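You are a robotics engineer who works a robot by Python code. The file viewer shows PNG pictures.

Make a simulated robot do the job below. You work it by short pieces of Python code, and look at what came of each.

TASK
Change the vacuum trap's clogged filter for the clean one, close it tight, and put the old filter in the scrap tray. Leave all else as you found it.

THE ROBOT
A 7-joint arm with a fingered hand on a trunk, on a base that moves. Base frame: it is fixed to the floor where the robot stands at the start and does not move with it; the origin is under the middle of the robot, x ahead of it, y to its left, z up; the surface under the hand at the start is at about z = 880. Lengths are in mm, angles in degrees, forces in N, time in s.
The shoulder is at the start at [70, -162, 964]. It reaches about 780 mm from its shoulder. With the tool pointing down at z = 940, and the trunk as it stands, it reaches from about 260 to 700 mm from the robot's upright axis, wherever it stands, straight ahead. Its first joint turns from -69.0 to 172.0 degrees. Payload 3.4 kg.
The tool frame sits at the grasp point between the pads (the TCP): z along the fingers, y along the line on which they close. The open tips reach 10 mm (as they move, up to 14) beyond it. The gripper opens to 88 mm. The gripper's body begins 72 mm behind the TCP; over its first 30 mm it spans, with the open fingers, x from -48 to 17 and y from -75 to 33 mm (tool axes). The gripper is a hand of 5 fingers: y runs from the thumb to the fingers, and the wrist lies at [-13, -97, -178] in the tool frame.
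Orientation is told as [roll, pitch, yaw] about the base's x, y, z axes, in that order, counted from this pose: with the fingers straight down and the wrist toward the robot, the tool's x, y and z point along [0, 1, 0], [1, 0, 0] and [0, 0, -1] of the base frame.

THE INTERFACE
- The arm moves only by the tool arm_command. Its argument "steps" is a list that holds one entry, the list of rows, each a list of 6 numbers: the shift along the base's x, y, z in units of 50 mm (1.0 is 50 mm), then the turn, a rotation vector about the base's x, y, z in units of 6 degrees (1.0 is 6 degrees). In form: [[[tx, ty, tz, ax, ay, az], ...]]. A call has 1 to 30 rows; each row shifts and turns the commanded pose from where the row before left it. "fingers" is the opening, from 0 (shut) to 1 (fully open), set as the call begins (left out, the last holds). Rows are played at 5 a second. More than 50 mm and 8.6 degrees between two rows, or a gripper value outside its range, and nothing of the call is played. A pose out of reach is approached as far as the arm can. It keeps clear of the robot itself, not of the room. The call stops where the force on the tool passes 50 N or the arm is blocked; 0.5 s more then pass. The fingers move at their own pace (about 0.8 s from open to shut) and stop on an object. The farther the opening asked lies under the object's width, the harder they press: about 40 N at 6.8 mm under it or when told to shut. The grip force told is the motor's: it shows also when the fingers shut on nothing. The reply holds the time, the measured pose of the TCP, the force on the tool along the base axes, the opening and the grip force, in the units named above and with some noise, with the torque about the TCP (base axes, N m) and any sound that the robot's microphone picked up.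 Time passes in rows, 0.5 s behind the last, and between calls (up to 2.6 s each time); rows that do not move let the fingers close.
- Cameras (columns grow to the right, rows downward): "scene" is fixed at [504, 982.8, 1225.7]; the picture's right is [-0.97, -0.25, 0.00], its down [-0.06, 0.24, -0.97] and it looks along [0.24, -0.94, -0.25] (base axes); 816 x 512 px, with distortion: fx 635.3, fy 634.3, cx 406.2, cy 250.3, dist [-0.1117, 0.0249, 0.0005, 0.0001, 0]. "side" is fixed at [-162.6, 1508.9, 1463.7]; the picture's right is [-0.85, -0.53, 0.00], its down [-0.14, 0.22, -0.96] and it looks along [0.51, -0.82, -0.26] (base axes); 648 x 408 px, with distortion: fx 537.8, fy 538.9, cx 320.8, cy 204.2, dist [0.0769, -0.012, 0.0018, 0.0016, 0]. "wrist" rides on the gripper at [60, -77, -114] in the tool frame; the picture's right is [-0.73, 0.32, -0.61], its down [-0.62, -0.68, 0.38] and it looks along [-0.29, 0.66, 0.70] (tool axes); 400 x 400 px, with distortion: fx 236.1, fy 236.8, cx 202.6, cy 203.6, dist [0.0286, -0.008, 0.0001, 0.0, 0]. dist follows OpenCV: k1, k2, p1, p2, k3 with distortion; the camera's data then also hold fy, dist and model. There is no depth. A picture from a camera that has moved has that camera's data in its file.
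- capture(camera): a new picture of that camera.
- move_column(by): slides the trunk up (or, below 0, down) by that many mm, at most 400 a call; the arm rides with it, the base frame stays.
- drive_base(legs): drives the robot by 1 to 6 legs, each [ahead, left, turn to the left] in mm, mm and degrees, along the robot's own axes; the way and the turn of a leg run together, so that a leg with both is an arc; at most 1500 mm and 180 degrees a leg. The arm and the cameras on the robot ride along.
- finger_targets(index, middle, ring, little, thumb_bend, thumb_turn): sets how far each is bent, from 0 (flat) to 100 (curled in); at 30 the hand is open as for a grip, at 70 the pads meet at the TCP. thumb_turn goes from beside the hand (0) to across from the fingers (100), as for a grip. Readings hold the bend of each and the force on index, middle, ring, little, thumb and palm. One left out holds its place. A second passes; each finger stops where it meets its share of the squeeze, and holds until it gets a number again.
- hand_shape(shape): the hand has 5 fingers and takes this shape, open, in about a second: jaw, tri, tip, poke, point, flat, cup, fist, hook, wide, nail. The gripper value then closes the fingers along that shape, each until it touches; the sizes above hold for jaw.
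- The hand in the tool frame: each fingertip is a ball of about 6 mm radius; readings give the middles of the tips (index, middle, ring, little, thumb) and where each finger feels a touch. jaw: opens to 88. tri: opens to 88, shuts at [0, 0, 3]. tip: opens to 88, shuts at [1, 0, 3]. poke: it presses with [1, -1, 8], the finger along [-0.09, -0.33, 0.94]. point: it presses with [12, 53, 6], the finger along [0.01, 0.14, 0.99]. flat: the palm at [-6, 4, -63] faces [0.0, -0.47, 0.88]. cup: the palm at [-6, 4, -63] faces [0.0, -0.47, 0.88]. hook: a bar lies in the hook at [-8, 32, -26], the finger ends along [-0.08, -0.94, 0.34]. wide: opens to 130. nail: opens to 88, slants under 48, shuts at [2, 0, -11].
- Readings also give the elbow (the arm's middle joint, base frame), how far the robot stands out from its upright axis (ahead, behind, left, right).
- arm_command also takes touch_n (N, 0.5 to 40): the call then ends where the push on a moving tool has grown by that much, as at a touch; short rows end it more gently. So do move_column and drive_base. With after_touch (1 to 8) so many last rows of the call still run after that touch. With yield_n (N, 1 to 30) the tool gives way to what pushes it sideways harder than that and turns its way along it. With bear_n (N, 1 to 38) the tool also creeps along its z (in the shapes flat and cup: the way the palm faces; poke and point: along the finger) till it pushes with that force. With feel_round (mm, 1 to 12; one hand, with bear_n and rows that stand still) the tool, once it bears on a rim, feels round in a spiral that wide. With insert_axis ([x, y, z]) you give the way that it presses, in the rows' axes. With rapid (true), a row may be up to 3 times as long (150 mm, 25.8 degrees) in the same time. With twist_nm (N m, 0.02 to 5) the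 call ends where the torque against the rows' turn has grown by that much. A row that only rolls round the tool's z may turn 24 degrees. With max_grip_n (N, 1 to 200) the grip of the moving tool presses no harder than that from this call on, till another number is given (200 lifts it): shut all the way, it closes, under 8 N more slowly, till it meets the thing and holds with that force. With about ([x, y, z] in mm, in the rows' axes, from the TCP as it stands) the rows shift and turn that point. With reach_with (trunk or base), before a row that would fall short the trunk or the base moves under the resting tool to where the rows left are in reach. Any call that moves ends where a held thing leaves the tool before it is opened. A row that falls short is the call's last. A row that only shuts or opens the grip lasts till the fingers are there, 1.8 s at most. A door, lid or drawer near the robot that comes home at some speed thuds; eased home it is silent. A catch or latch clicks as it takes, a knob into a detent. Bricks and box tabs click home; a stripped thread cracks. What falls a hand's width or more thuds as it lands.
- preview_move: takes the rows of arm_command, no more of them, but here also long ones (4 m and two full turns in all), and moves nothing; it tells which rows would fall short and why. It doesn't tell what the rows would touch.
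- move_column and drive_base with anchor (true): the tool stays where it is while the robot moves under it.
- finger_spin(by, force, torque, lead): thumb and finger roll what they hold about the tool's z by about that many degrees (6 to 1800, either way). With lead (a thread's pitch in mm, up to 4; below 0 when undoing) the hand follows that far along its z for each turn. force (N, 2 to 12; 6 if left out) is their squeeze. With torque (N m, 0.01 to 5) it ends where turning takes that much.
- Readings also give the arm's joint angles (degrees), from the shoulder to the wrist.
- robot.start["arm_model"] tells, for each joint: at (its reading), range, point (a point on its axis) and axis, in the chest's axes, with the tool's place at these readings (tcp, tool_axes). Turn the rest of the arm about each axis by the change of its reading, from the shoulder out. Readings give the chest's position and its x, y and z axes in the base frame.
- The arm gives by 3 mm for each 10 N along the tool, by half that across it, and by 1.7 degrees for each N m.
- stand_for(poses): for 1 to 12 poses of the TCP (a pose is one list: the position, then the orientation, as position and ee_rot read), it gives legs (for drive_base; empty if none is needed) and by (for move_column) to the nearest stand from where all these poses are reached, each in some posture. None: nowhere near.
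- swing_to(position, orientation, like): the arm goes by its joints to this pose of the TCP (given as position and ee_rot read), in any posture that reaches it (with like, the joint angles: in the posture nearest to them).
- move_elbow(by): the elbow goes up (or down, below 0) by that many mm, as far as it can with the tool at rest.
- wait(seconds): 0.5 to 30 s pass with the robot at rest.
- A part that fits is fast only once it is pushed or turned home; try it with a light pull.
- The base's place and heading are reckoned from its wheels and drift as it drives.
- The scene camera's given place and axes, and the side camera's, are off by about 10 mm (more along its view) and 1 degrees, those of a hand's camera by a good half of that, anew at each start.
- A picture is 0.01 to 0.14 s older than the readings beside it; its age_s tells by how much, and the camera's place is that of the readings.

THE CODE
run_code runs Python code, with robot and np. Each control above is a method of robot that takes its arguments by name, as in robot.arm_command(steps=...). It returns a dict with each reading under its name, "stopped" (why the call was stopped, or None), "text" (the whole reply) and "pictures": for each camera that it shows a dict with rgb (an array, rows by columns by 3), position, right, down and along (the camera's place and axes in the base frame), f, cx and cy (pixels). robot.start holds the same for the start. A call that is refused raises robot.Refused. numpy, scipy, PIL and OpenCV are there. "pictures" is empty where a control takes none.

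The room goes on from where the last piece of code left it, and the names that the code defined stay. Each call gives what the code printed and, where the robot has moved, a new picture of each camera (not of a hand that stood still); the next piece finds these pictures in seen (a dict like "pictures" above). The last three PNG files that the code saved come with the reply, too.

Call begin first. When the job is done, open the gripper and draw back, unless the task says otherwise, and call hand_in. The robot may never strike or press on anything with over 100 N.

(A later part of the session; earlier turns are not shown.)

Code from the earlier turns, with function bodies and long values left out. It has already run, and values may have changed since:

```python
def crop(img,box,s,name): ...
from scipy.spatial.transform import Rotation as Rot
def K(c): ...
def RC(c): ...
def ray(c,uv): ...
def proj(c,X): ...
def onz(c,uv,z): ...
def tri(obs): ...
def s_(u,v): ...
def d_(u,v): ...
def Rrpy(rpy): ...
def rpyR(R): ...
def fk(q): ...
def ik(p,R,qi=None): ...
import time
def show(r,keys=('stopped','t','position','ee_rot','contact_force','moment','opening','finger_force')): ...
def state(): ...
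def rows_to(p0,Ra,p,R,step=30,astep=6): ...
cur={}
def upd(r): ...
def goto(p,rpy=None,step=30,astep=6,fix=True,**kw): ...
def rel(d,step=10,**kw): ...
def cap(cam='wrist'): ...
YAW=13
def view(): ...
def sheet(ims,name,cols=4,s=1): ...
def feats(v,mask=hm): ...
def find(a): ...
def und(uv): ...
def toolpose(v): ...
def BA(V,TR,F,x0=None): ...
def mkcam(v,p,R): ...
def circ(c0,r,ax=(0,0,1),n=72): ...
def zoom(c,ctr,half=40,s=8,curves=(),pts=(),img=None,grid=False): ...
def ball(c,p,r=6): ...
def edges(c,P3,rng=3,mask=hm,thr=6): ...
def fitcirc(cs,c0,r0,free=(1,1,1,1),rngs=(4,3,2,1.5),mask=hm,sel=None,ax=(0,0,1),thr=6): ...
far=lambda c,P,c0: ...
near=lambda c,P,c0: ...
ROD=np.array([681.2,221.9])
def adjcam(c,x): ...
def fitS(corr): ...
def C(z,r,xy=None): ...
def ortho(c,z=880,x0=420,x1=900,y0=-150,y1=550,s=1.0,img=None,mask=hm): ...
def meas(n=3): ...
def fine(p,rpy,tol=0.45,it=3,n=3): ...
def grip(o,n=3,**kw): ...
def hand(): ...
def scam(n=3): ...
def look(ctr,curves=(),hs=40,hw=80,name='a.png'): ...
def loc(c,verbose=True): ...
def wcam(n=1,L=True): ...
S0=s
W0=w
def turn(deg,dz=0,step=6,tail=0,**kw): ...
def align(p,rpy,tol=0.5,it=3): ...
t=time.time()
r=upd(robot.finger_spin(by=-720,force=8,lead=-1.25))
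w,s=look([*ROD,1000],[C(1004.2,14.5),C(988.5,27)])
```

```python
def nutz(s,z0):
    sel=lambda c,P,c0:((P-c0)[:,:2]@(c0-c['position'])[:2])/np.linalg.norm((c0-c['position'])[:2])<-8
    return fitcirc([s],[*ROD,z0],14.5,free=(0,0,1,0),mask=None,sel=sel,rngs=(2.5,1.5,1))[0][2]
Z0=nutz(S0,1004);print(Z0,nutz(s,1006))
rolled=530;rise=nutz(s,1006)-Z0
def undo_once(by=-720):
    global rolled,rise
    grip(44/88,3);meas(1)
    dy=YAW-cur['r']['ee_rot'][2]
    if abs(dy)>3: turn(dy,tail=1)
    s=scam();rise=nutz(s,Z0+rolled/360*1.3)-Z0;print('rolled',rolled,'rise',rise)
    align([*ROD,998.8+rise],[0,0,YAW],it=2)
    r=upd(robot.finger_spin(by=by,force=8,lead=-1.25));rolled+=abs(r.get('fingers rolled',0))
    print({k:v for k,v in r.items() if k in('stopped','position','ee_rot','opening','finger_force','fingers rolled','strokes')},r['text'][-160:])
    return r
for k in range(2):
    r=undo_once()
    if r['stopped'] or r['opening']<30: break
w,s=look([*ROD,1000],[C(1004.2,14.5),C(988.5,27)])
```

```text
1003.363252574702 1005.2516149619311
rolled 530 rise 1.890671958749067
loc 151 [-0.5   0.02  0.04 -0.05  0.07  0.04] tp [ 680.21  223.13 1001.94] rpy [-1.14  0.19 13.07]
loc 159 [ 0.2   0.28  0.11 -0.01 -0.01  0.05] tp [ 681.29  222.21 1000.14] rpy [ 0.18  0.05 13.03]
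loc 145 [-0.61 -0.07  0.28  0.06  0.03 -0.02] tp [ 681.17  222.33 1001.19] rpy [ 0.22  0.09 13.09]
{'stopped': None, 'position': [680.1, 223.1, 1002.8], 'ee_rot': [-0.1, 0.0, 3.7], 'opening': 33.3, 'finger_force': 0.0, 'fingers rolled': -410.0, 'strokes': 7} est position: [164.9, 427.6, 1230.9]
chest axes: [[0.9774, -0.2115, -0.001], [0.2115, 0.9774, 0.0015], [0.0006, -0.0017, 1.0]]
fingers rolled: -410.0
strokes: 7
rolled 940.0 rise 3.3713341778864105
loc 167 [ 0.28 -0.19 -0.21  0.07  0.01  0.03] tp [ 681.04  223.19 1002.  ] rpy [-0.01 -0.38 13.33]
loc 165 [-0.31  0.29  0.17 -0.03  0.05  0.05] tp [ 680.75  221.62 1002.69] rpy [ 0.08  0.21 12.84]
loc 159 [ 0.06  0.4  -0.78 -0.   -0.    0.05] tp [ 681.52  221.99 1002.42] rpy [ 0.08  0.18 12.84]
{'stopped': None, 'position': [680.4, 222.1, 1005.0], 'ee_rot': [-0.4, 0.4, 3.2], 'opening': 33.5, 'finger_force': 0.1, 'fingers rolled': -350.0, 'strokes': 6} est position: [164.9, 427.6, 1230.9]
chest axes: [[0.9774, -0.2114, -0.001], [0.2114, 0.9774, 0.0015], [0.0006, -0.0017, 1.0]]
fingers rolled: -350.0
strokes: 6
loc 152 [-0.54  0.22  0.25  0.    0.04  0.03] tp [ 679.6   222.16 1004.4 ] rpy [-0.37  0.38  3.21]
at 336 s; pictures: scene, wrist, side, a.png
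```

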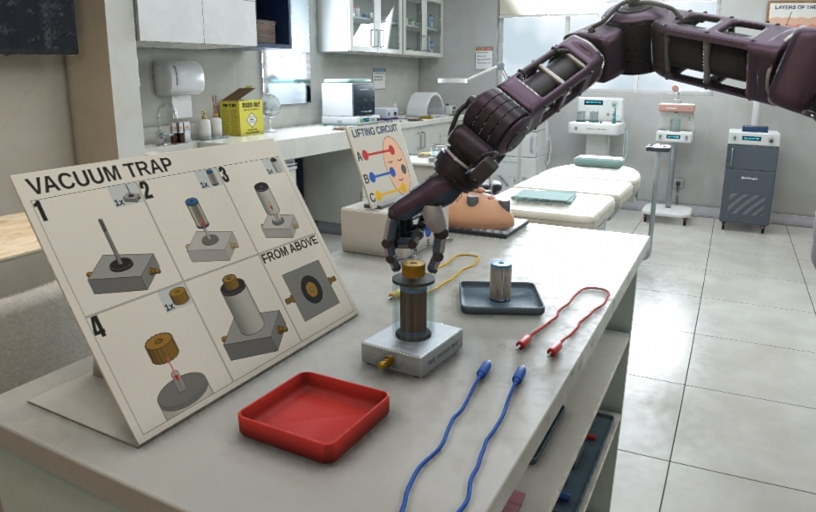

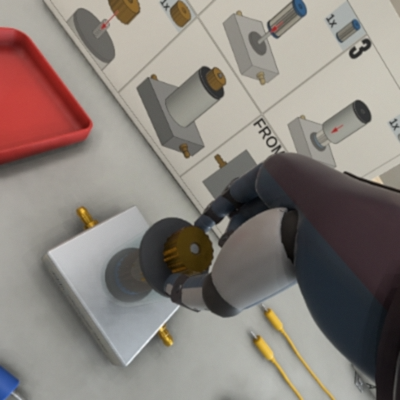

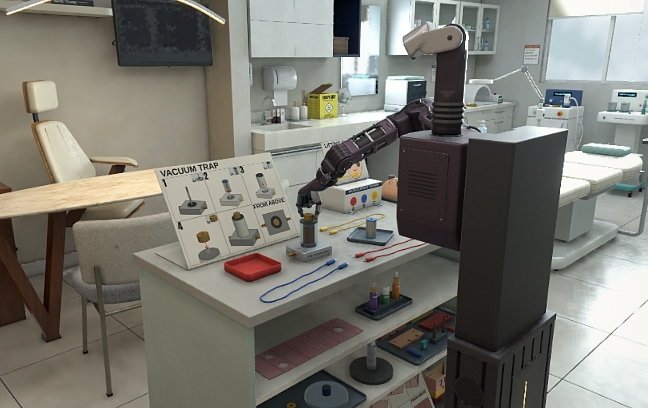

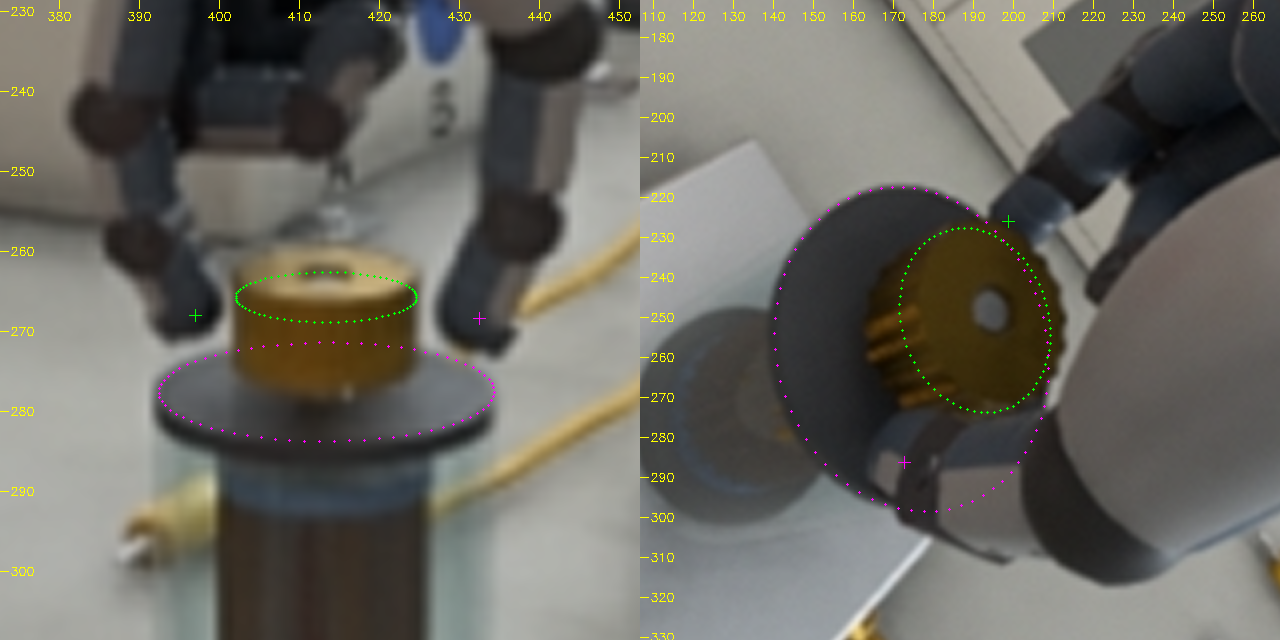

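```python
for k in range(3):
    r=undo_once()
    if r['stopped'] or r['opening']<30: print(r['text']);break
w,s=look([*ROD,1005],[C(1004.2,14.5),C(988.5,27)])
```

```text
rolled 1290.0 rise 4.591467990637739
loc 145 [-0.47  0.9  -0.24 -0.03  0.01  0.03] tp [ 679.68  222.28 1003.64] rpy [-0.65  0.27 13.07]
loc 154 [-0.11  0.93  0.02 -0.    0.02 -0.01] tp [ 680.55  221.53 1002.96] rpy [ 0.17  0.13 13.08]
loc 151 [ 0.26  0.6  -0.79 -0.01 -0.04  0.04] tp [ 682.    221.53 1003.47] rpy [ 0.17  0.17 13.09]
{'stopped': 'it has come off its thread and is still held', 'position': [679.7, 221.8, 1010.1], 'ee_rot': [0.0, 0.1, 3.1], 'opening': 24.4, 'finger_force': 7.9, 'fingers rolled': -290.0, 'strokes': 5} 74, -0.2115, -0.0011], [0.2115, 0.9774, 0.0016], [0.0007, -0.0018, 1.0]]
fingers rolled: -290.0
strokes: 5
stopped: it has come off its thread and is still held
t: 392.4
position: [679.7, 221.8, 1010.1]
ee_rot: [0.0, 0.1, 3.1]
contact_force: [0.3, 0.0, -1.8]
moment: [0.04, -0.04, -0.02]
opening: 24.4
finger_force: 7.9
shape: tip
bend: [59.0, 100.0, 100.0, 100.0, 59.0, 100.0]
finger forces: [7.3, 0.1, 0.0, 0.1, 7.1, 0.0]
fingertips: [[-0.4, 18.5, 3.5], [-6.3, -1.7, -48.8], [-21.0, -3.9, -55.6], [-30.6, -3.9, -59.6], [0.3, -18.7, 3.1]]
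touch: [[0.2, 14.8, 3.1], -, -, -, [0.8, -14.8, 3.1]]
joint angles: [107.8, 36.8, -123.7, 105.9, 59.5, -45.0, 70.9]
elbow: [411.5, 38.9, 1293.1]
trunk travel left (down, up): [-717.0, 223.0]
robot x, y, heading: [165.0, 431.0, -12.2]
stands out: [587.0, 261.0, 261.0, 403.0]
chest position: [165.0, 427.4, 1230.9]
chest axes: [[0.9774, -0.2115, -0.0011], [0.2115, 0.9774, 0.0016], [0.0007, -0.0018, 1.0]]
fingers rolled: -290.0
strokes: 5
stopped: it has come off its thread and is still held
loc 156 [-0.06  0.29 -0.66 -0.07  0.01  0.13] tp [ 680.05  222.56 1008.89] rpy [-0.1   0.12  3.24]
at 393 s; pictures: scene, wrist, side, a.png
```

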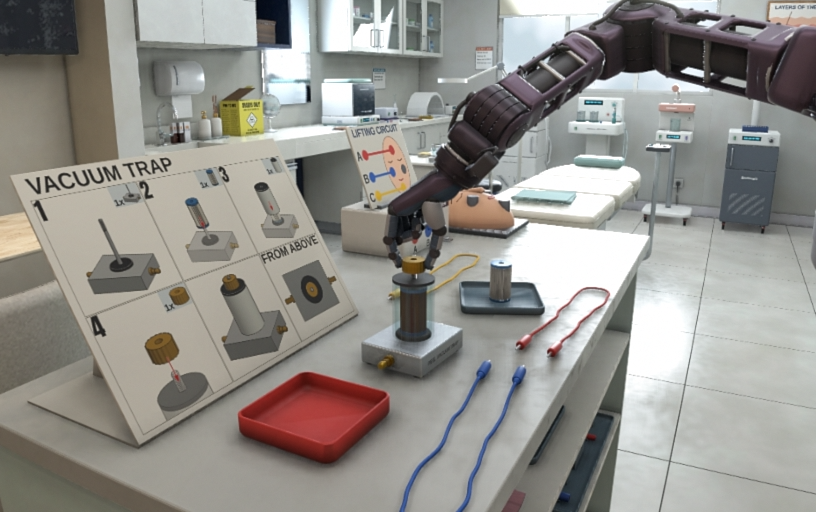

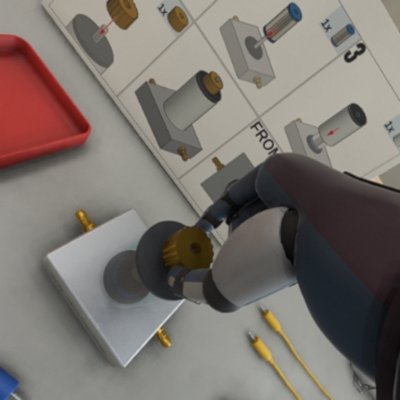

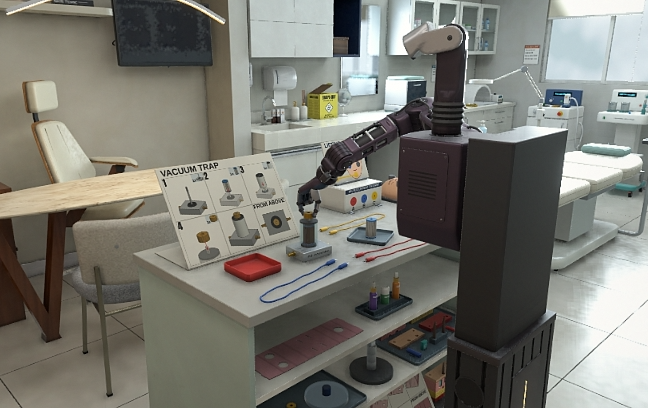

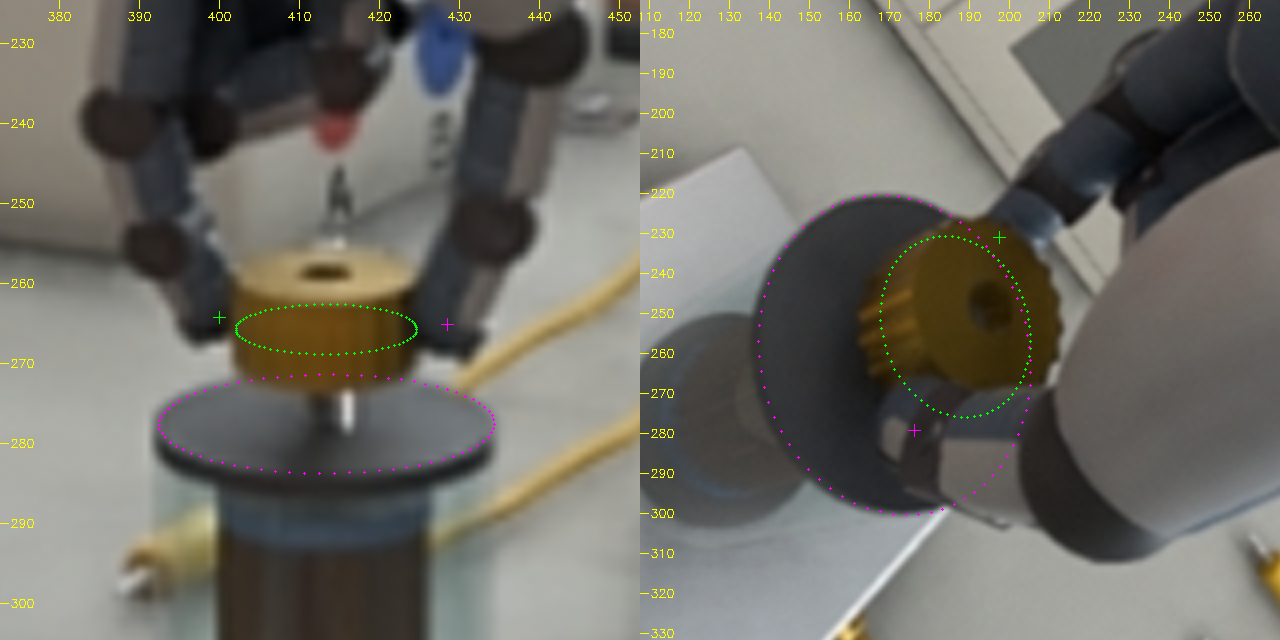

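```python
WN=w
r=rel([0.5,-0.3,6],step=2,touch_n=4);show(r)
r=rel([0,0,8],step=2,touch_n=4);show(r)
r=rel([0,0,20],step=5,touch_n=4);show(r)
w,s=look([*ROD,1020],[C(1006.5,4),C(988.5,27)]);hand()
```

```text
{'stopped': None, 't': 394.1, 'position': [680.2, 223.0, 1016.3], 'ee_rot': [0.0, 0.1, 3.1], 'contact_force': [2.2, -0.9, 0.0], 'moment': [0.03, 0.0, 0.0], 'opening': 22.3, 'finger_force': 5.9}
{'stopped': 'stopped in row 4: the held thing left the tool; the commanded pose is now the measured one', 't': 395.3, 'position': [678.8, 222.9, 1019.1], 'ee_rot': [0.0, 0.1, 3.1], 'contact_force': [0.5, 0.7, 0.5], 'moment': [0.02, -0.02, 0.07], 'opening': 4.9, 'finger_force': 0.1}
{'stopped': None, 't': 396.7, 'position': [680.0, 222.4, 1038.3], 'ee_rot': [0.0, 0.1, 3.1], 'contact_force': [-0.5, -0.7, 0.3], 'moment': [-0.03, 0.0, 0.02], 'opening': 0.2, 'finger_force': 6.1}
loc 176 [ 0.3   0.61 -0.02 -0.08  0.06  0.08] tp [ 680.93  222.77 1037.99] rpy [-0.1   0.21  3.22]
{'opening': 0.2, 'finger_force': 6.0, 'finger forces': [0.0, 0.1, 0.0, 0.0, 0.0, 0.0], 'fingertips': [[1.9, 2.7, 3.4], [-7.2, -1.1, -48.7], [-20.5, -5.6, -53.9], [-31.0, -4.9, -58.7], [-0.2, -5.0, 2.0]], 'contact_force': [-0.9, 0.3, -0.7], 'moment': [0.02, -0.02, -0.01]}
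at 397 s; pictures: scene, wrist, side, a.png
```

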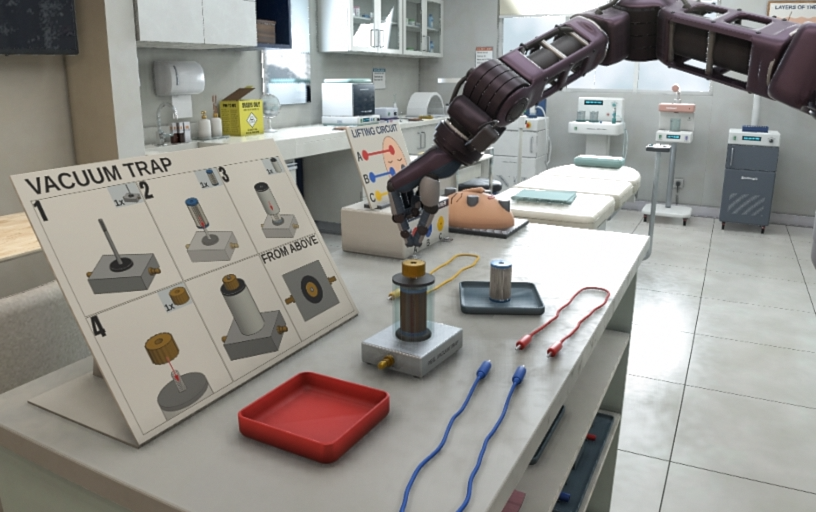

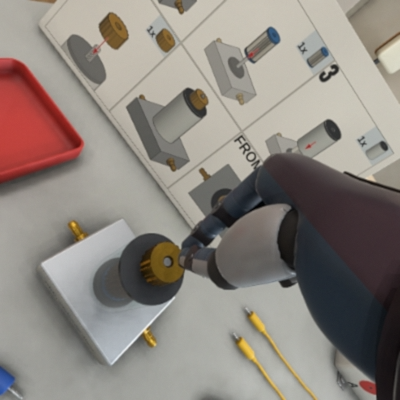

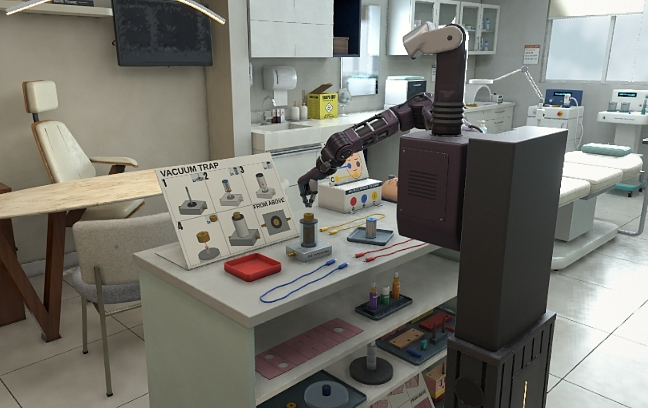

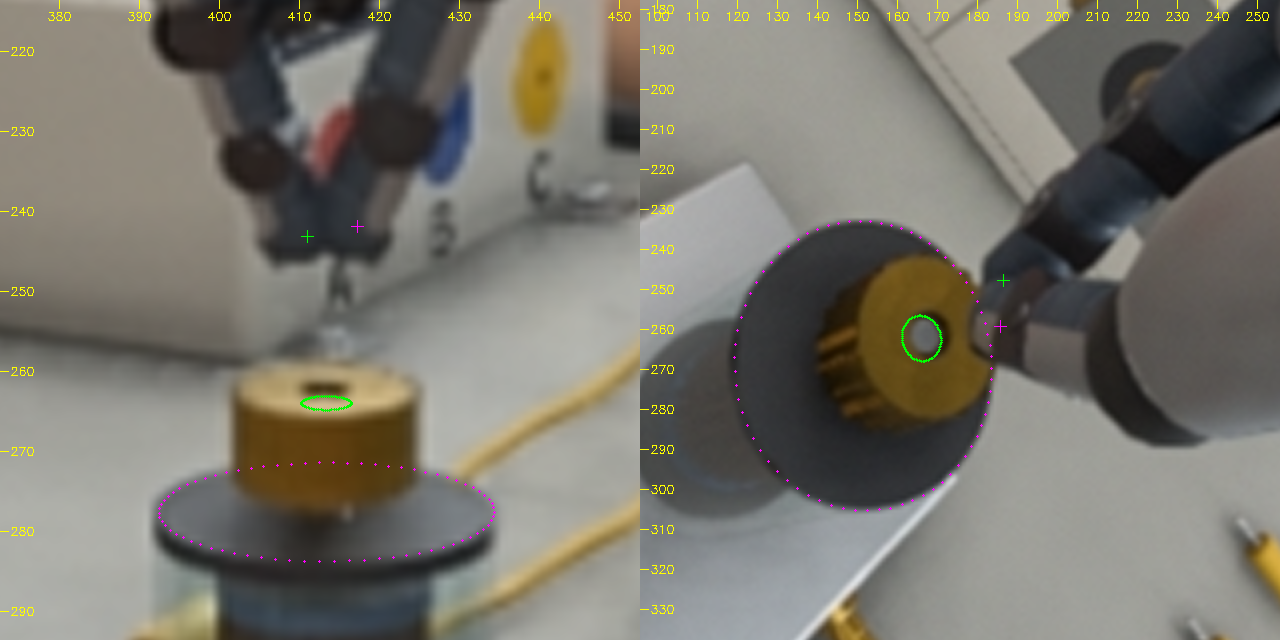

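```python
print('nut rise',nutz(s,Z0+5)-Z0)
rel([0,0,20]);turn(YAW-3.2,tail=1)
r=upd(robot.hand_shape(shape='tri'));hand()
for o in (60,50,35,25,44):
    grip(o/88,5,max_grip_n=15);hand()
```

```text
nut rise 5.240201216092032
{'opening': 77.4, 'finger_force': 0.0, 'finger forces': [0.0, 0.0, 0.0, 0.0, 0.1, 0.1], 'fingertips': [[4.9, 43.5, 4.2], [-8.1, 42.7, 4.4], [-21.7, -5.7, -48.1], [-30.4, -7.9, -53.7], [-0.2, -47.4, 1.3]], 'contact_force': [-0.5, 0.6, 0.3], 'moment': [0.03, 0.02, -0.01]}
{'opening': 63.2, 'finger_force': 0.0, 'finger forces': [0.1, 0.1, 0.0, 0.0, 0.0, 0.1], 'fingertips': [[6.9, 35.7, 3.8], [-7.7, 36.0, 3.2], [-20.7, -6.0, -45.6], [-29.5, -7.2, -52.5], [0.0, -35.2, 3.3]], 'contact_force': [-0.2, -0.6, -0.5], 'moment': [-0.02, 0.01, -0.06]}
{'opening': 49.2, 'finger_force': 0.1, 'finger forces': [0.0, 0.1, 0.0, 0.1, 0.1, 0.1], 'fingertips': [[7.5, 30.0, 3.3], [-7.3, 30.6, 2.5], [-21.7, -6.0, -46.5], [-31.1, -7.4, -52.3], [-0.4, -31.2, 2.0]], 'contact_force': [0.9, -0.3, -0.6], 'moment': [0.01, 0.01, -0.01]}
{'opening': 34.5, 'finger_force': 0.0, 'finger forces': [0.0, 0.0, 0.0, 0.0, 0.0, 0.0], 'fingertips': [[7.1, 22.6, 2.5], [-7.4, 22.5, 2.9], [-21.7, -6.0, -46.5], [-31.1, -7.4, -52.3], [0.4, -23.4, 2.5]], 'contact_force': [0.2, 0.5, 0.7], 'moment': [-0.01, 0.0, -0.02]}
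{'opening': 24.6, 'finger_force': 0.1, 'finger forces': [0.0, 0.1, 0.1, 0.0, 0.0, 0.0], 'fingertips': [[7.1, 18.0, 2.8], [-7.4, 18.8, 4.7], [-21.7, -6.0, -46.5], [-31.1, -7.4, -52.3], [0.1, -19.3, 3.0]], 'contact_force': [-0.4, 0.3, 0.3], 'moment': [-0.03, 0.02, -0.01]}
{'opening': 42.7, 'finger_force': 0.1, 'finger forces': [0.0, 0.1, 0.0, 0.1, 0.1, 0.0], 'fingertips': [[6.8, 26.5, 3.0], [-8.1, 28.1, 3.6], [-21.7, -6.0, -46.5], [-31.1, -7.4, -52.3], [-0.8, -29.6, 2.2]], 'contact_force': [0.1, 0.0, 0.2], 'moment': [0.0, 0.03, -0.04]}
at 408 s; pictures: scene, wrist, side
```

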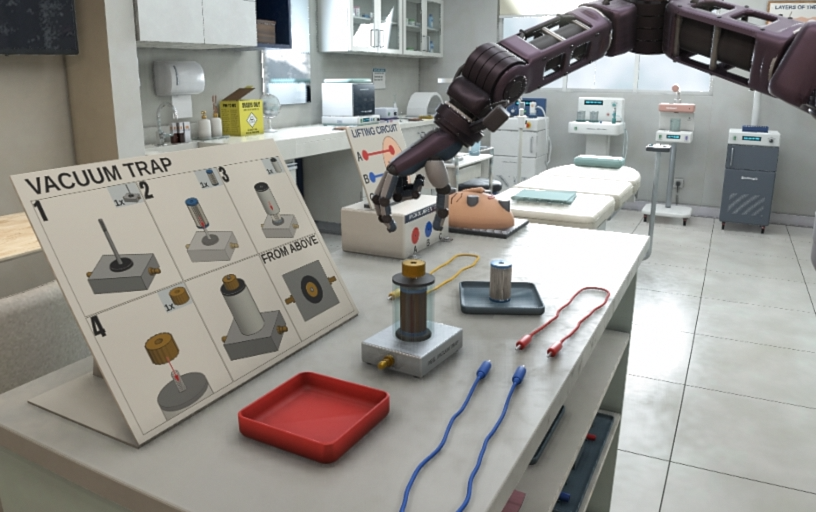

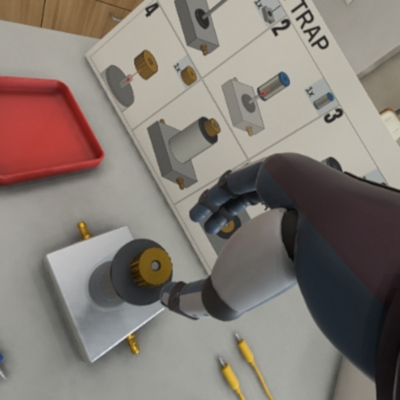

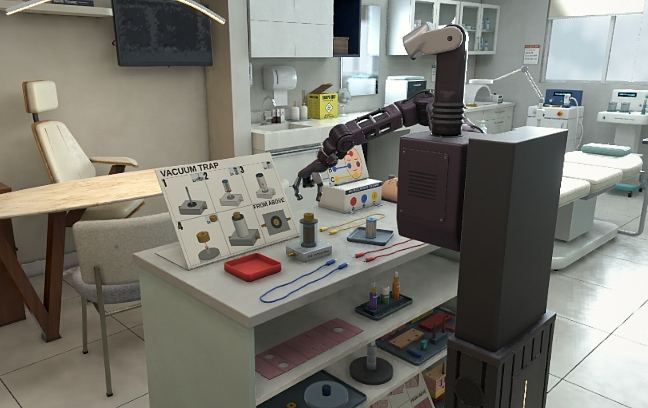

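```python
grip(48/88,3)
goto([*ROD,1020],[0,0,YAW],step=10,fix=False)
w=align([*ROD,1018],[0,0,YAW],it=1)
r=rel(np.array([*ROD,1004.5])-w['tp'],step=4,touch_n=4);show(r)
w=align([*ROD,1004.5],[0,0,YAW],it=1)
r=grip(0,8,max_grip_n=15);print(r['text'])
w,s=look([*ROD,1005],[C(1009.4,14.5),C(988.5,27)])
```

```text
loc 174 [ 0.12  0.09 -0.48  0.05 -0.01 -0.02] tp [ 679.81  221.1  1022.35] rpy [-0.34 -0.18 13.09]
loc 165 [ 0.22  0.12  0.01 -0.04  0.08 -0.02] tp [ 681.85  223.46 1017.15] rpy [ 0.29 -0.09 13.07]
{'stopped': None, 't': 413.4, 'position': [680.6, 219.9, 1004.2], 'ee_rot': [0.3, -0.2, 13.1], 'contact_force': [0.8, 0.6, -0.8], 'moment': [-0.02, 0.05, -0.01], 'opening': 46.8, 'finger_force': 0.2}
loc 160 [ 0.42  0.93  0.05 -0.05  0.07  0.03] tp [ 680.88  221.08 1004.29] rpy [ 0.28 -0.11 13.09]
loc 163 [-0.28 -0.84  0.5   0.    0.03 -0.09] tp [ 681.28  221.65 1004.7 ] rpy [-0.15 -0.06 12.6 ]
t: 418.0
position: [681.5, 221.7, 1003.8]
ee_rot: [-0.1, -0.1, 12.6]
contact_force: [-1.4, -0.9, 0.6]
mean force: [-0.62, -0.46, 0.04]
moment: [0.02, -0.01, -0.02]
opening: 20.2
finger_force: 14.4
shape: tri
bend: [61.0, 62.0, 100.0, 100.0, 58.0, 100.0]
finger forces: [7.0, 8.5, 0.0, 0.1, 15.2, 0.0]
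fingertips: [[6.4, 16.3, 2.7], [-6.8, 14.5, 3.2], [-20.9, -4.9, -55.3], [-31.4, -5.5, -59.5], [0.4, -18.7, 2.2]]
touch: [[5.5, 14.2, 3.4], [-4.8, 13.4, 3.7], -, -, [0.1, -16.3, 2.6]]
joint angles: [107.3, 38.2, -124.0, 103.8, 64.3, -38.2, 57.2]
elbow: [405.9, 34.9, 1292.9]
joints allow a turn about the tool's z of: [110.0, -10.0]
trunk travel left (down, up): [-717.0, 223.0]
robot x, y, heading: [165.0, 431.0, -12.2]
stands out: [598.0, 261.0, 261.0, 411.0]
chest position: [164.8, 427.1, 1228.8]
chest axes: [[0.9774, -0.2115, -0.0009], [0.2115, 0.9774, 0.0018], [0.0005, -0.002, 1.0]]
loc 157 [-0.35 -0.87  0.48 -0.06  0.04 -0.07] tp [ 680.99  221.34 1004.38] rpy [-0.15 -0.09 12.54]
at 419 s; pictures: scene, wrist, side, a.png
```

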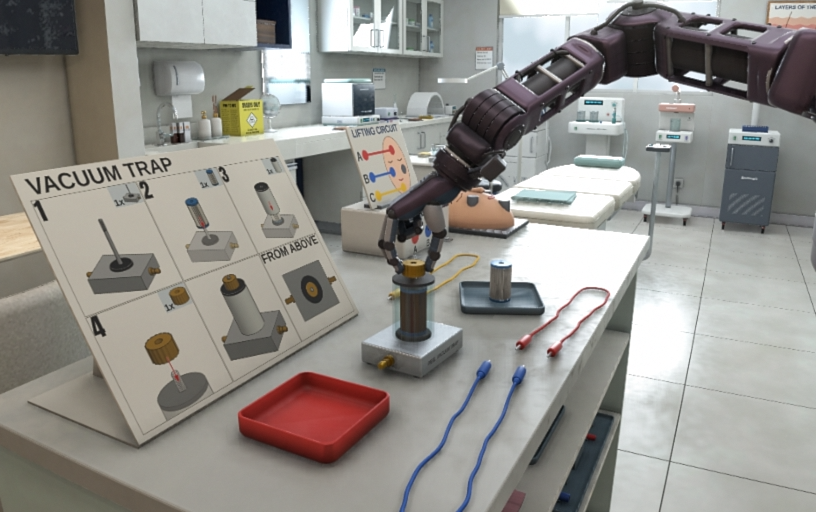

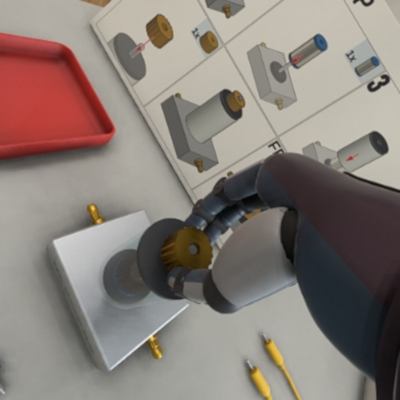

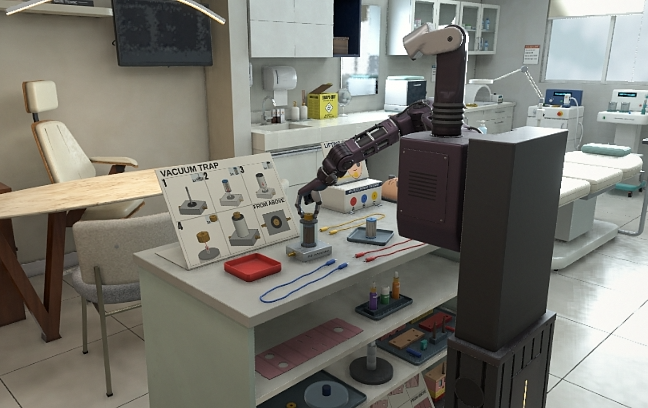

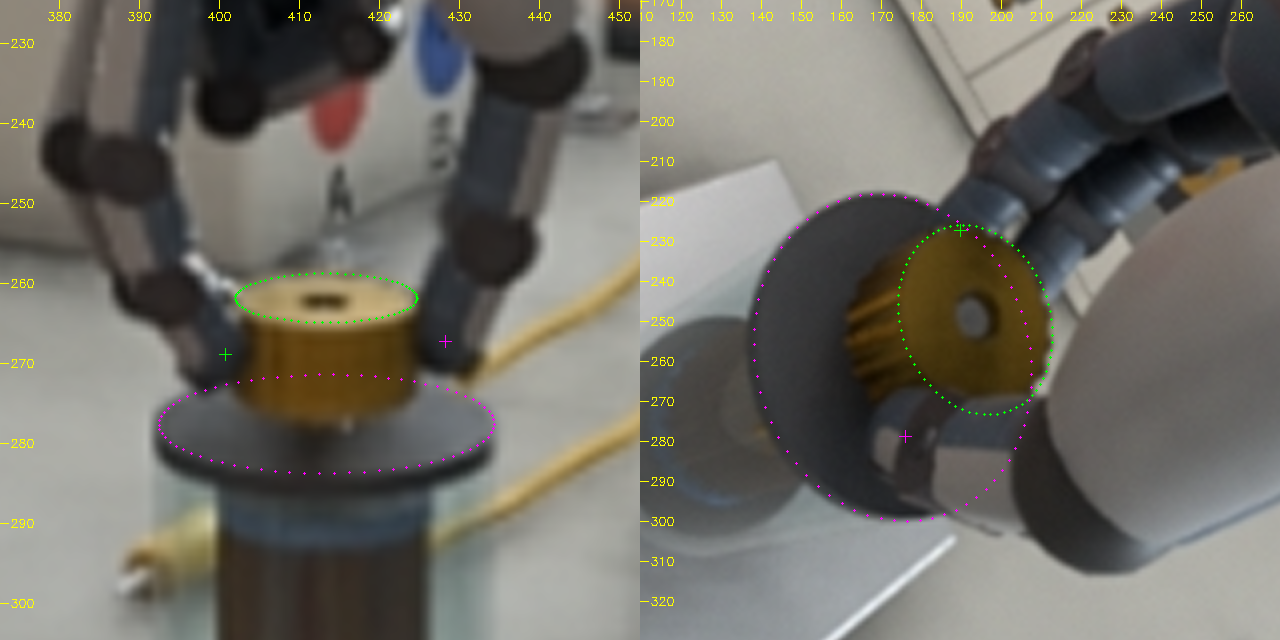

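```python
WN=w
def MF(r):
    return np.array(r.get('mean force',r['contact_force']),float)
def stepz(d,n,fmax=4,hold=3,side=None):
    for k in range(n):
        dd=np.array(d,float)
        r=upd(robot.arm_command(steps=[[list(map(float,np.r_[dd/50,0,0,0]))]+[[0]*6]*hold]))
        f=MF(r);print(k,r['position'],f,r['moment'],r['opening'],r['stopped'] or '')
        if r['stopped'] or np.linalg.norm(f)>fmax: return False
    return True
ok=stepz([0,0,2],9)
w,s=look([*ROD,1015],[C(1006.5,4),C(988.5,27)]);hand()
```

```text
0 [681.5, 221.8, 1004.1] [-1.54 -1.32 -1.6 ] [0.04, 0.02, -0.04] 20.0 
1 [682.4, 222.3, 1008.1] [-0.97 -0.8  -2.12] [0.0, 0.0, 0.0] 19.8 
2 [681.7, 221.1, 1010.1] [-1.06 -0.89 -1.16] [-0.05, 0.01, 0.0] 19.8 
3 [681.9, 222.8, 1010.7] [-1.47 -0.51 -1.64] [-0.01, -0.01, 0.02] 19.8 
4 [682.9, 222.1, 1013.7] [-1.2  -1.06 -1.69] [-0.03, 0.02, 0.0] 19.6 
5 [681.2, 222.5, 1015.2] [-1.24 -1.12 -1.74] [0.03, 0.04, -0.02] 19.4 
6 [682.1, 221.6, 1015.9] [ 0.15  0.2  -0.14] [0.03, -0.02, 0.03] 18.9 
7 [681.6, 222.5, 1019.0] [ 0.24 -0.29 -0.62] [0.04, -0.01, 0.01] 18.9 
8 [681.4, 221.8, 1021.4] [-0.11  0.11 -0.36] [-0.02, 0.03, 0.0] 18.9 
loc 156 [ 0.54  0.47  0.28 -0.03 -0.01 -0.01] tp [ 681.4   221.43 1021.34] rpy [-0.18 -0.09 12.59]
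{'opening': 18.9, 'finger_force': 10.7, 'finger forces': [5.1, 5.1, 0.0, 0.1, 10.1, 0.0], 'fingertips': [[7.9, 15.4, 3.2], [-7.9, 15.2, 3.6], [-21.5, -4.2, -55.2], [-31.4, -5.5, -59.5], [0.4, -18.8, 2.9]], 'contact_force': [-0.9, 0.8, -1.0], 'moment': [0.01, 0.03, -0.02]}
at 429 s; pictures: scene, wrist, side, a.png
```

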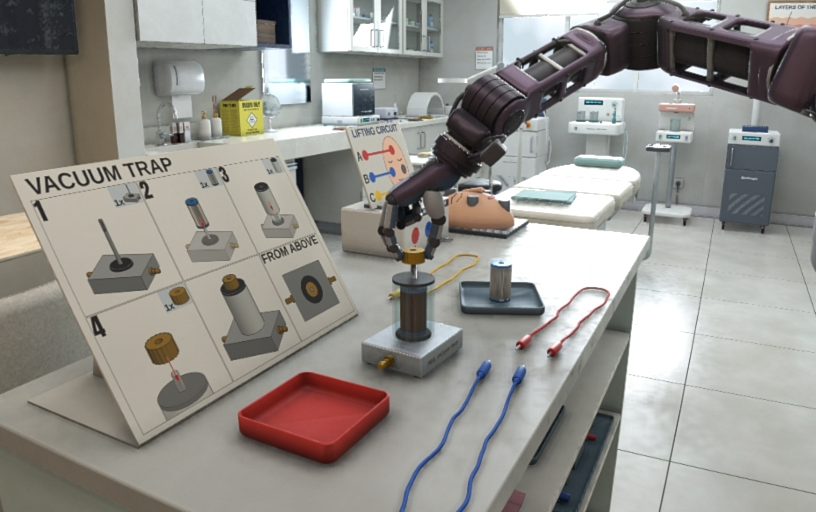

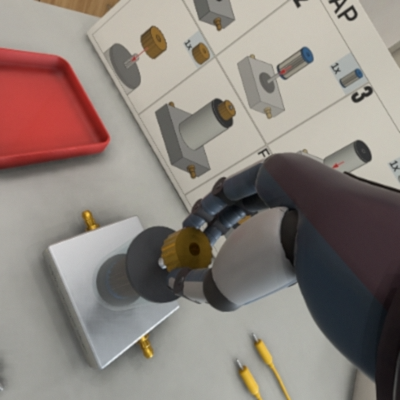

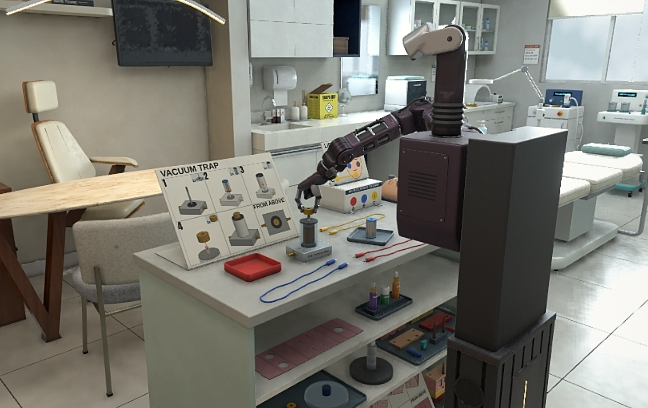

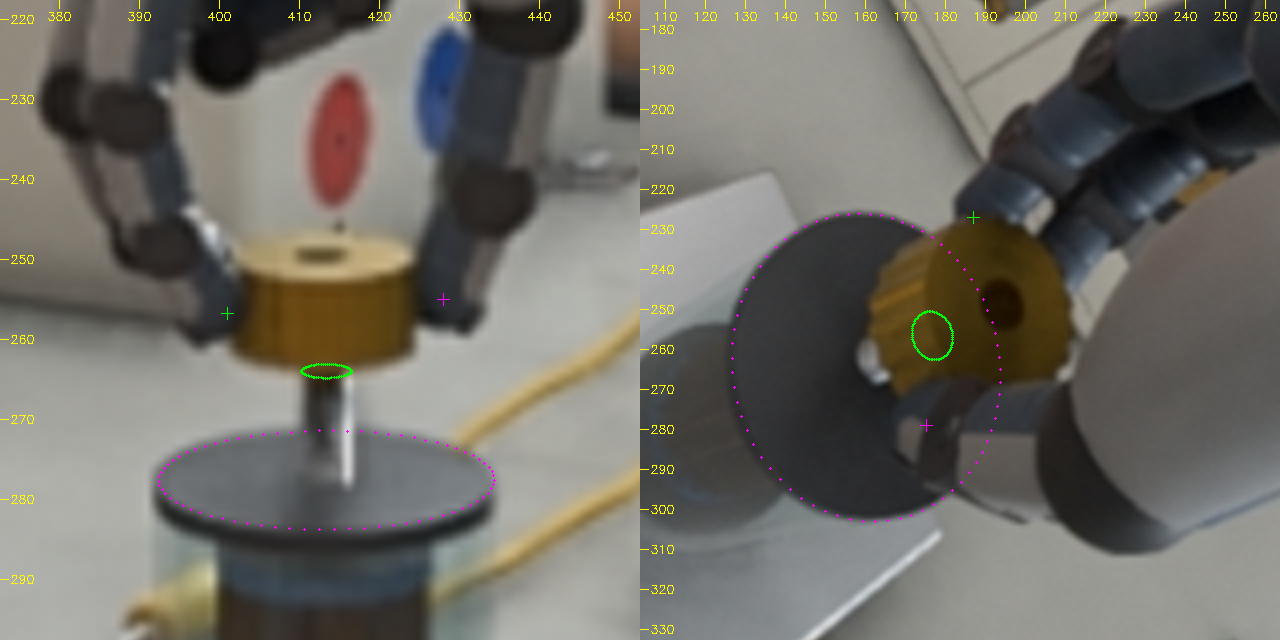

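```python
WN2=w;SN2=s
def chk(r):
    if r['stopped']: raise RuntimeError(r['stopped'])
    return r
NUTP=np.array([592,112.])
chk(rel([0,0,20],step=5))
chk(goto([*NUTP,1040],[0,0,YAW],step=15,fix=False))
chk(goto([*NUTP,910],[0,0,YAW],step=15,fix=False))
hand()
w,s=look([*NUTP,895],[C(880,15,NUTP)])
```

```text
{'opening': 20.3, 'finger_force': 14.6, 'finger forces': [7.9, 8.3, 0.0, 0.0, 14.8, 0.1], 'fingertips': [[7.9, 15.4, 3.2], [-8.5, 15.0, 2.8], [-21.5, -4.2, -55.2], [-31.4, -5.5, -59.5], [0.3, -19.1, 1.9]], 'contact_force': [1.1, -0.7, -0.9], 'moment': [0.0, 0.02, -0.03]}
loc 36 [-0.33  1.07  0.21 -0.03 -0.05  0.13] tp [592.4  111.98 910.75] rpy [ 0.02  0.18 13.22]
at 435 s; pictures: scene, wrist, side, a.png
```

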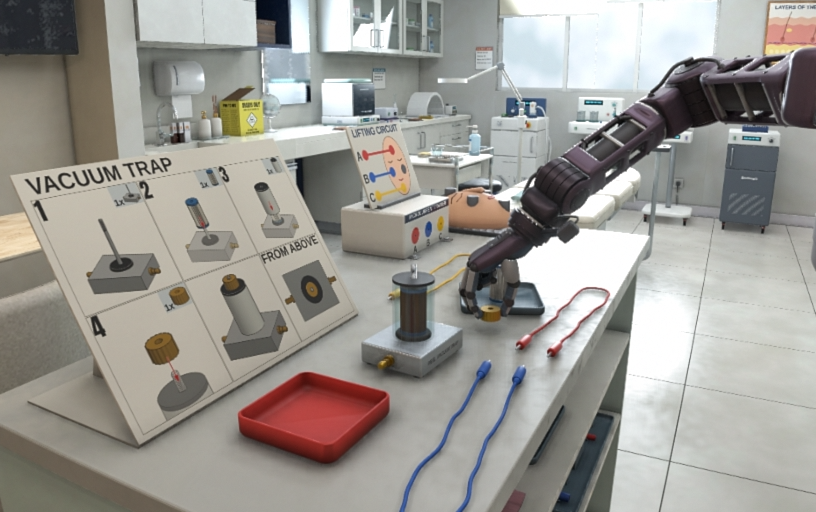

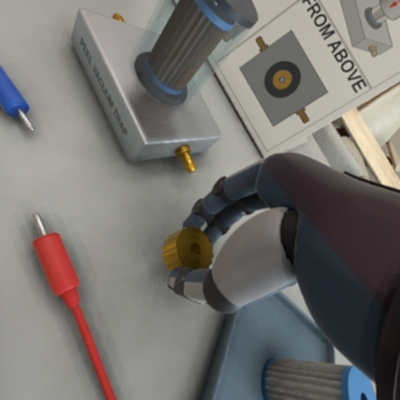

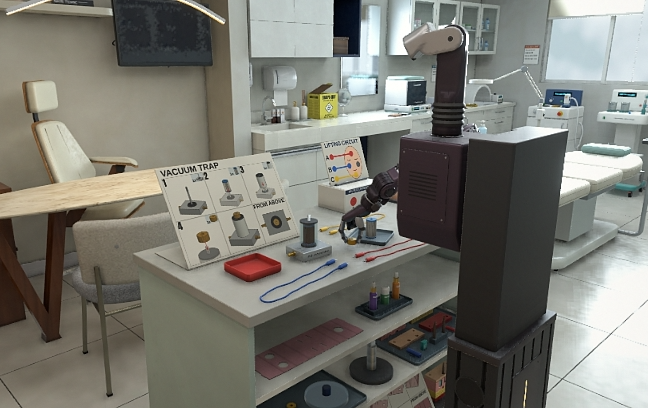

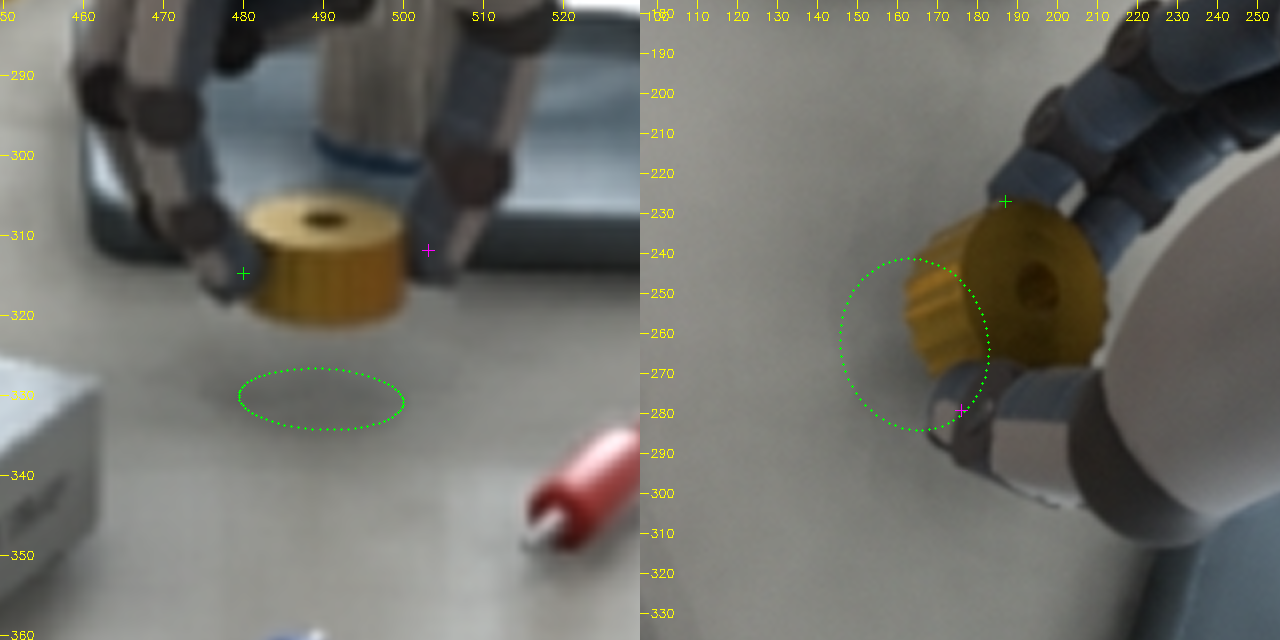

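```python
chk(rel([0,0,-12],step=4,touch_n=3))
r=rel([0,0,-14],step=1,touch_n=2);show(r)
meas(2);print(cur['p'],cur['F'])
if r['stopped']:
    w=wcam();NUT_TCP=w['tp'].copy()
    grip(46/88,5);hand()
    chk(rel([0,0,40],step=8))
w,s=look([*NUTP,895],[C(880,15,NUTP),C(896,14.5,NUTP)])
```

```text
{'stopped': "stopped in row 10: the force on the tool changed by as much as was asked; the commanded pose now lies on the row's line, as far along as the tool got", 't': 438.7, 'position': [592.4, 112.5, 890.8], 'ee_rot': [0.0, 0.3, 13.0], 'contact_force': [-0.1, 0.9, -1.1], 'moment': [0.0, -0.02, 0.0], 'opening': 20.3, 'finger_force': 14.6}
[592.5 112.6 890.8] [ 0.    0.05 -0.85]
loc 19 [-0.35  0.52  0.69 -0.06 -0.08  0.07] tp [592.63 112.78 891.58] rpy [-0.15  0.17 13.13]
{'opening': 46.4, 'finger_force': 0.0, 'finger forces': [0.0, 0.0, 0.0, 0.0, 0.0, 0.0], 'fingertips': [[6.9, 29.9, 3.3], [-6.9, 28.5, 2.7], [-21.0, -5.2, -47.3], [-30.5, -7.3, -52.5], [-0.1, -29.3, 2.7]], 'contact_force': [0.2, -0.2, -0.3], 'moment': [0.01, -0.03, 0.03]}
loc 54 [ 0.21  0.34  0.26 -0.03 -0.03  0.08] tp [593.54 112.28 931.96] rpy [-0.05  0.21 13.15]
at 445 s; pictures: scene, wrist, side, a.png
```

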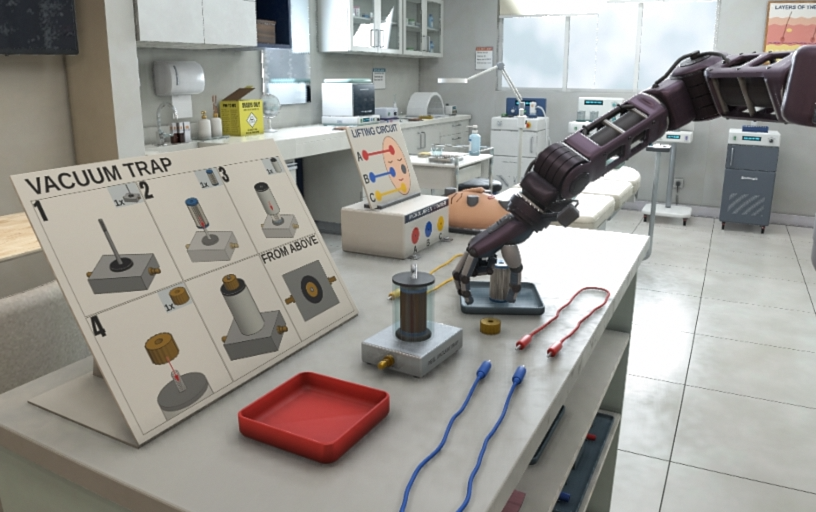

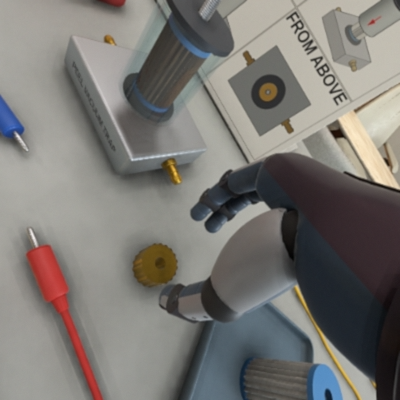

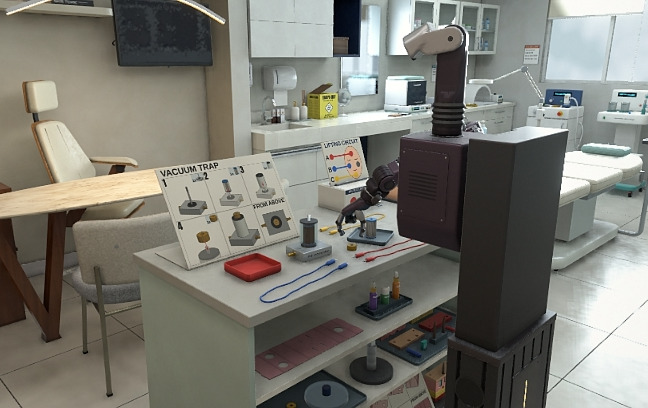

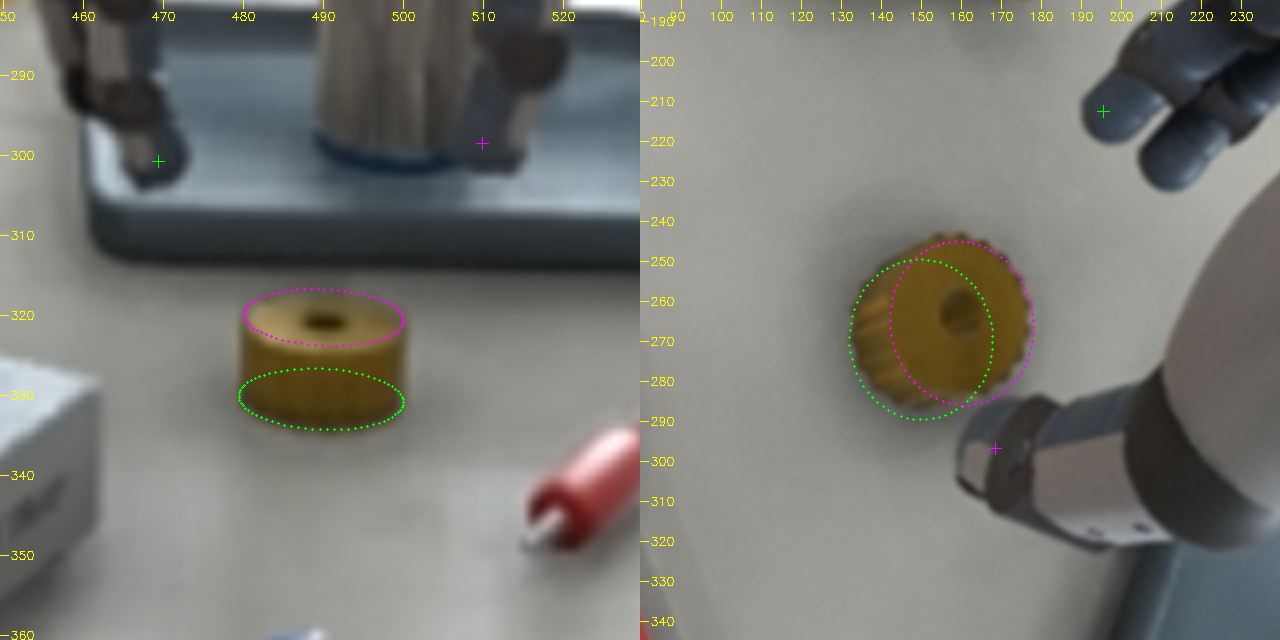

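```python
print(fitcirc([w],[*NUTP,896],14.2,free=(1,1,0,1)))
chk(goto([*NUTP,1050],[0,0,YAW],fix=False,fingers=78/88))
chk(goto([*ROD,1040],[0,0,YAW],fix=False))
w=align([*ROD,1035],[0,0,YAW],it=1);hand()
WB0=w
print(fitcirc([w],[*ROD,988.5],27,free=(1,1,0,1)))
chk(rel(np.array([*ROD,1000])-w['tp'],step=6,touch_n=4))
w=wcam()
chk(rel(np.array([*ROD,974])-w['tp'],step=4,touch_n=3))
w=align([*ROD,974],[0,0,YAW],it=1)
w,s=look([*ROD,985],[C(1006.5,4),C(988.5,27)])
```

```text
(array([592.8 , 113.56, 896.  ,  14.39]), 0.29, 62)
loc 207 [-0.56  1.31 -0.23 -0.11  0.06 -0.07] tp [ 683.89  220.13 1040.35] rpy [ 0.08  0.02 13.01]
loc 212 [-0.8   0.29 -0.31 -0.06  0.05 -0.01] tp [ 681.59  221.01 1035.71] rpy [ 0.09 -0.01 13.04]
{'opening': 78.5, 'finger_force': 0.2, 'finger forces': [0.0, 0.1, 0.1, 0.1, 0.0, 0.1], 'fingertips': [[7.1, 45.5, 3.2], [-7.1, 45.4, 3.0], [-21.3, -6.8, -46.2], [-30.5, -7.3, -52.5], [0.5, -45.9, 3.4]], 'contact_force': [0.2, 0.9, -0.6], 'moment': [0.01, -0.03, -0.02]}
(array([680.81, 221.98, 988.5 ,  27.4 ]), 0.26, 58)
loc 149 [-0.8  -0.84 -0.22 -0.07  0.07 -0.05] tp [679.26 221.78 999.4 ] rpy [ 0.11  0.03 13.03]
loc 130 [-0.45  0.05 -0.53 -0.13  0.09 -0.05] tp [681.25 222.83 973.57] rpy [ 0.09  0.02 13.  ]
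loc 130 [-0.31 -0.23 -0.61 -0.08  0.08  0.03] tp [681.81 222.35 973.95] rpy [ 0.13 -0.01 13.08]
loc 133 [-0.35 -0.16 -0.57 -0.1   0.08  0.01] tp [681.71 222.42 973.94] rpy [ 0.12  0.01 13.06]
at 455 s; pictures: scene, wrist, side, a.png
```

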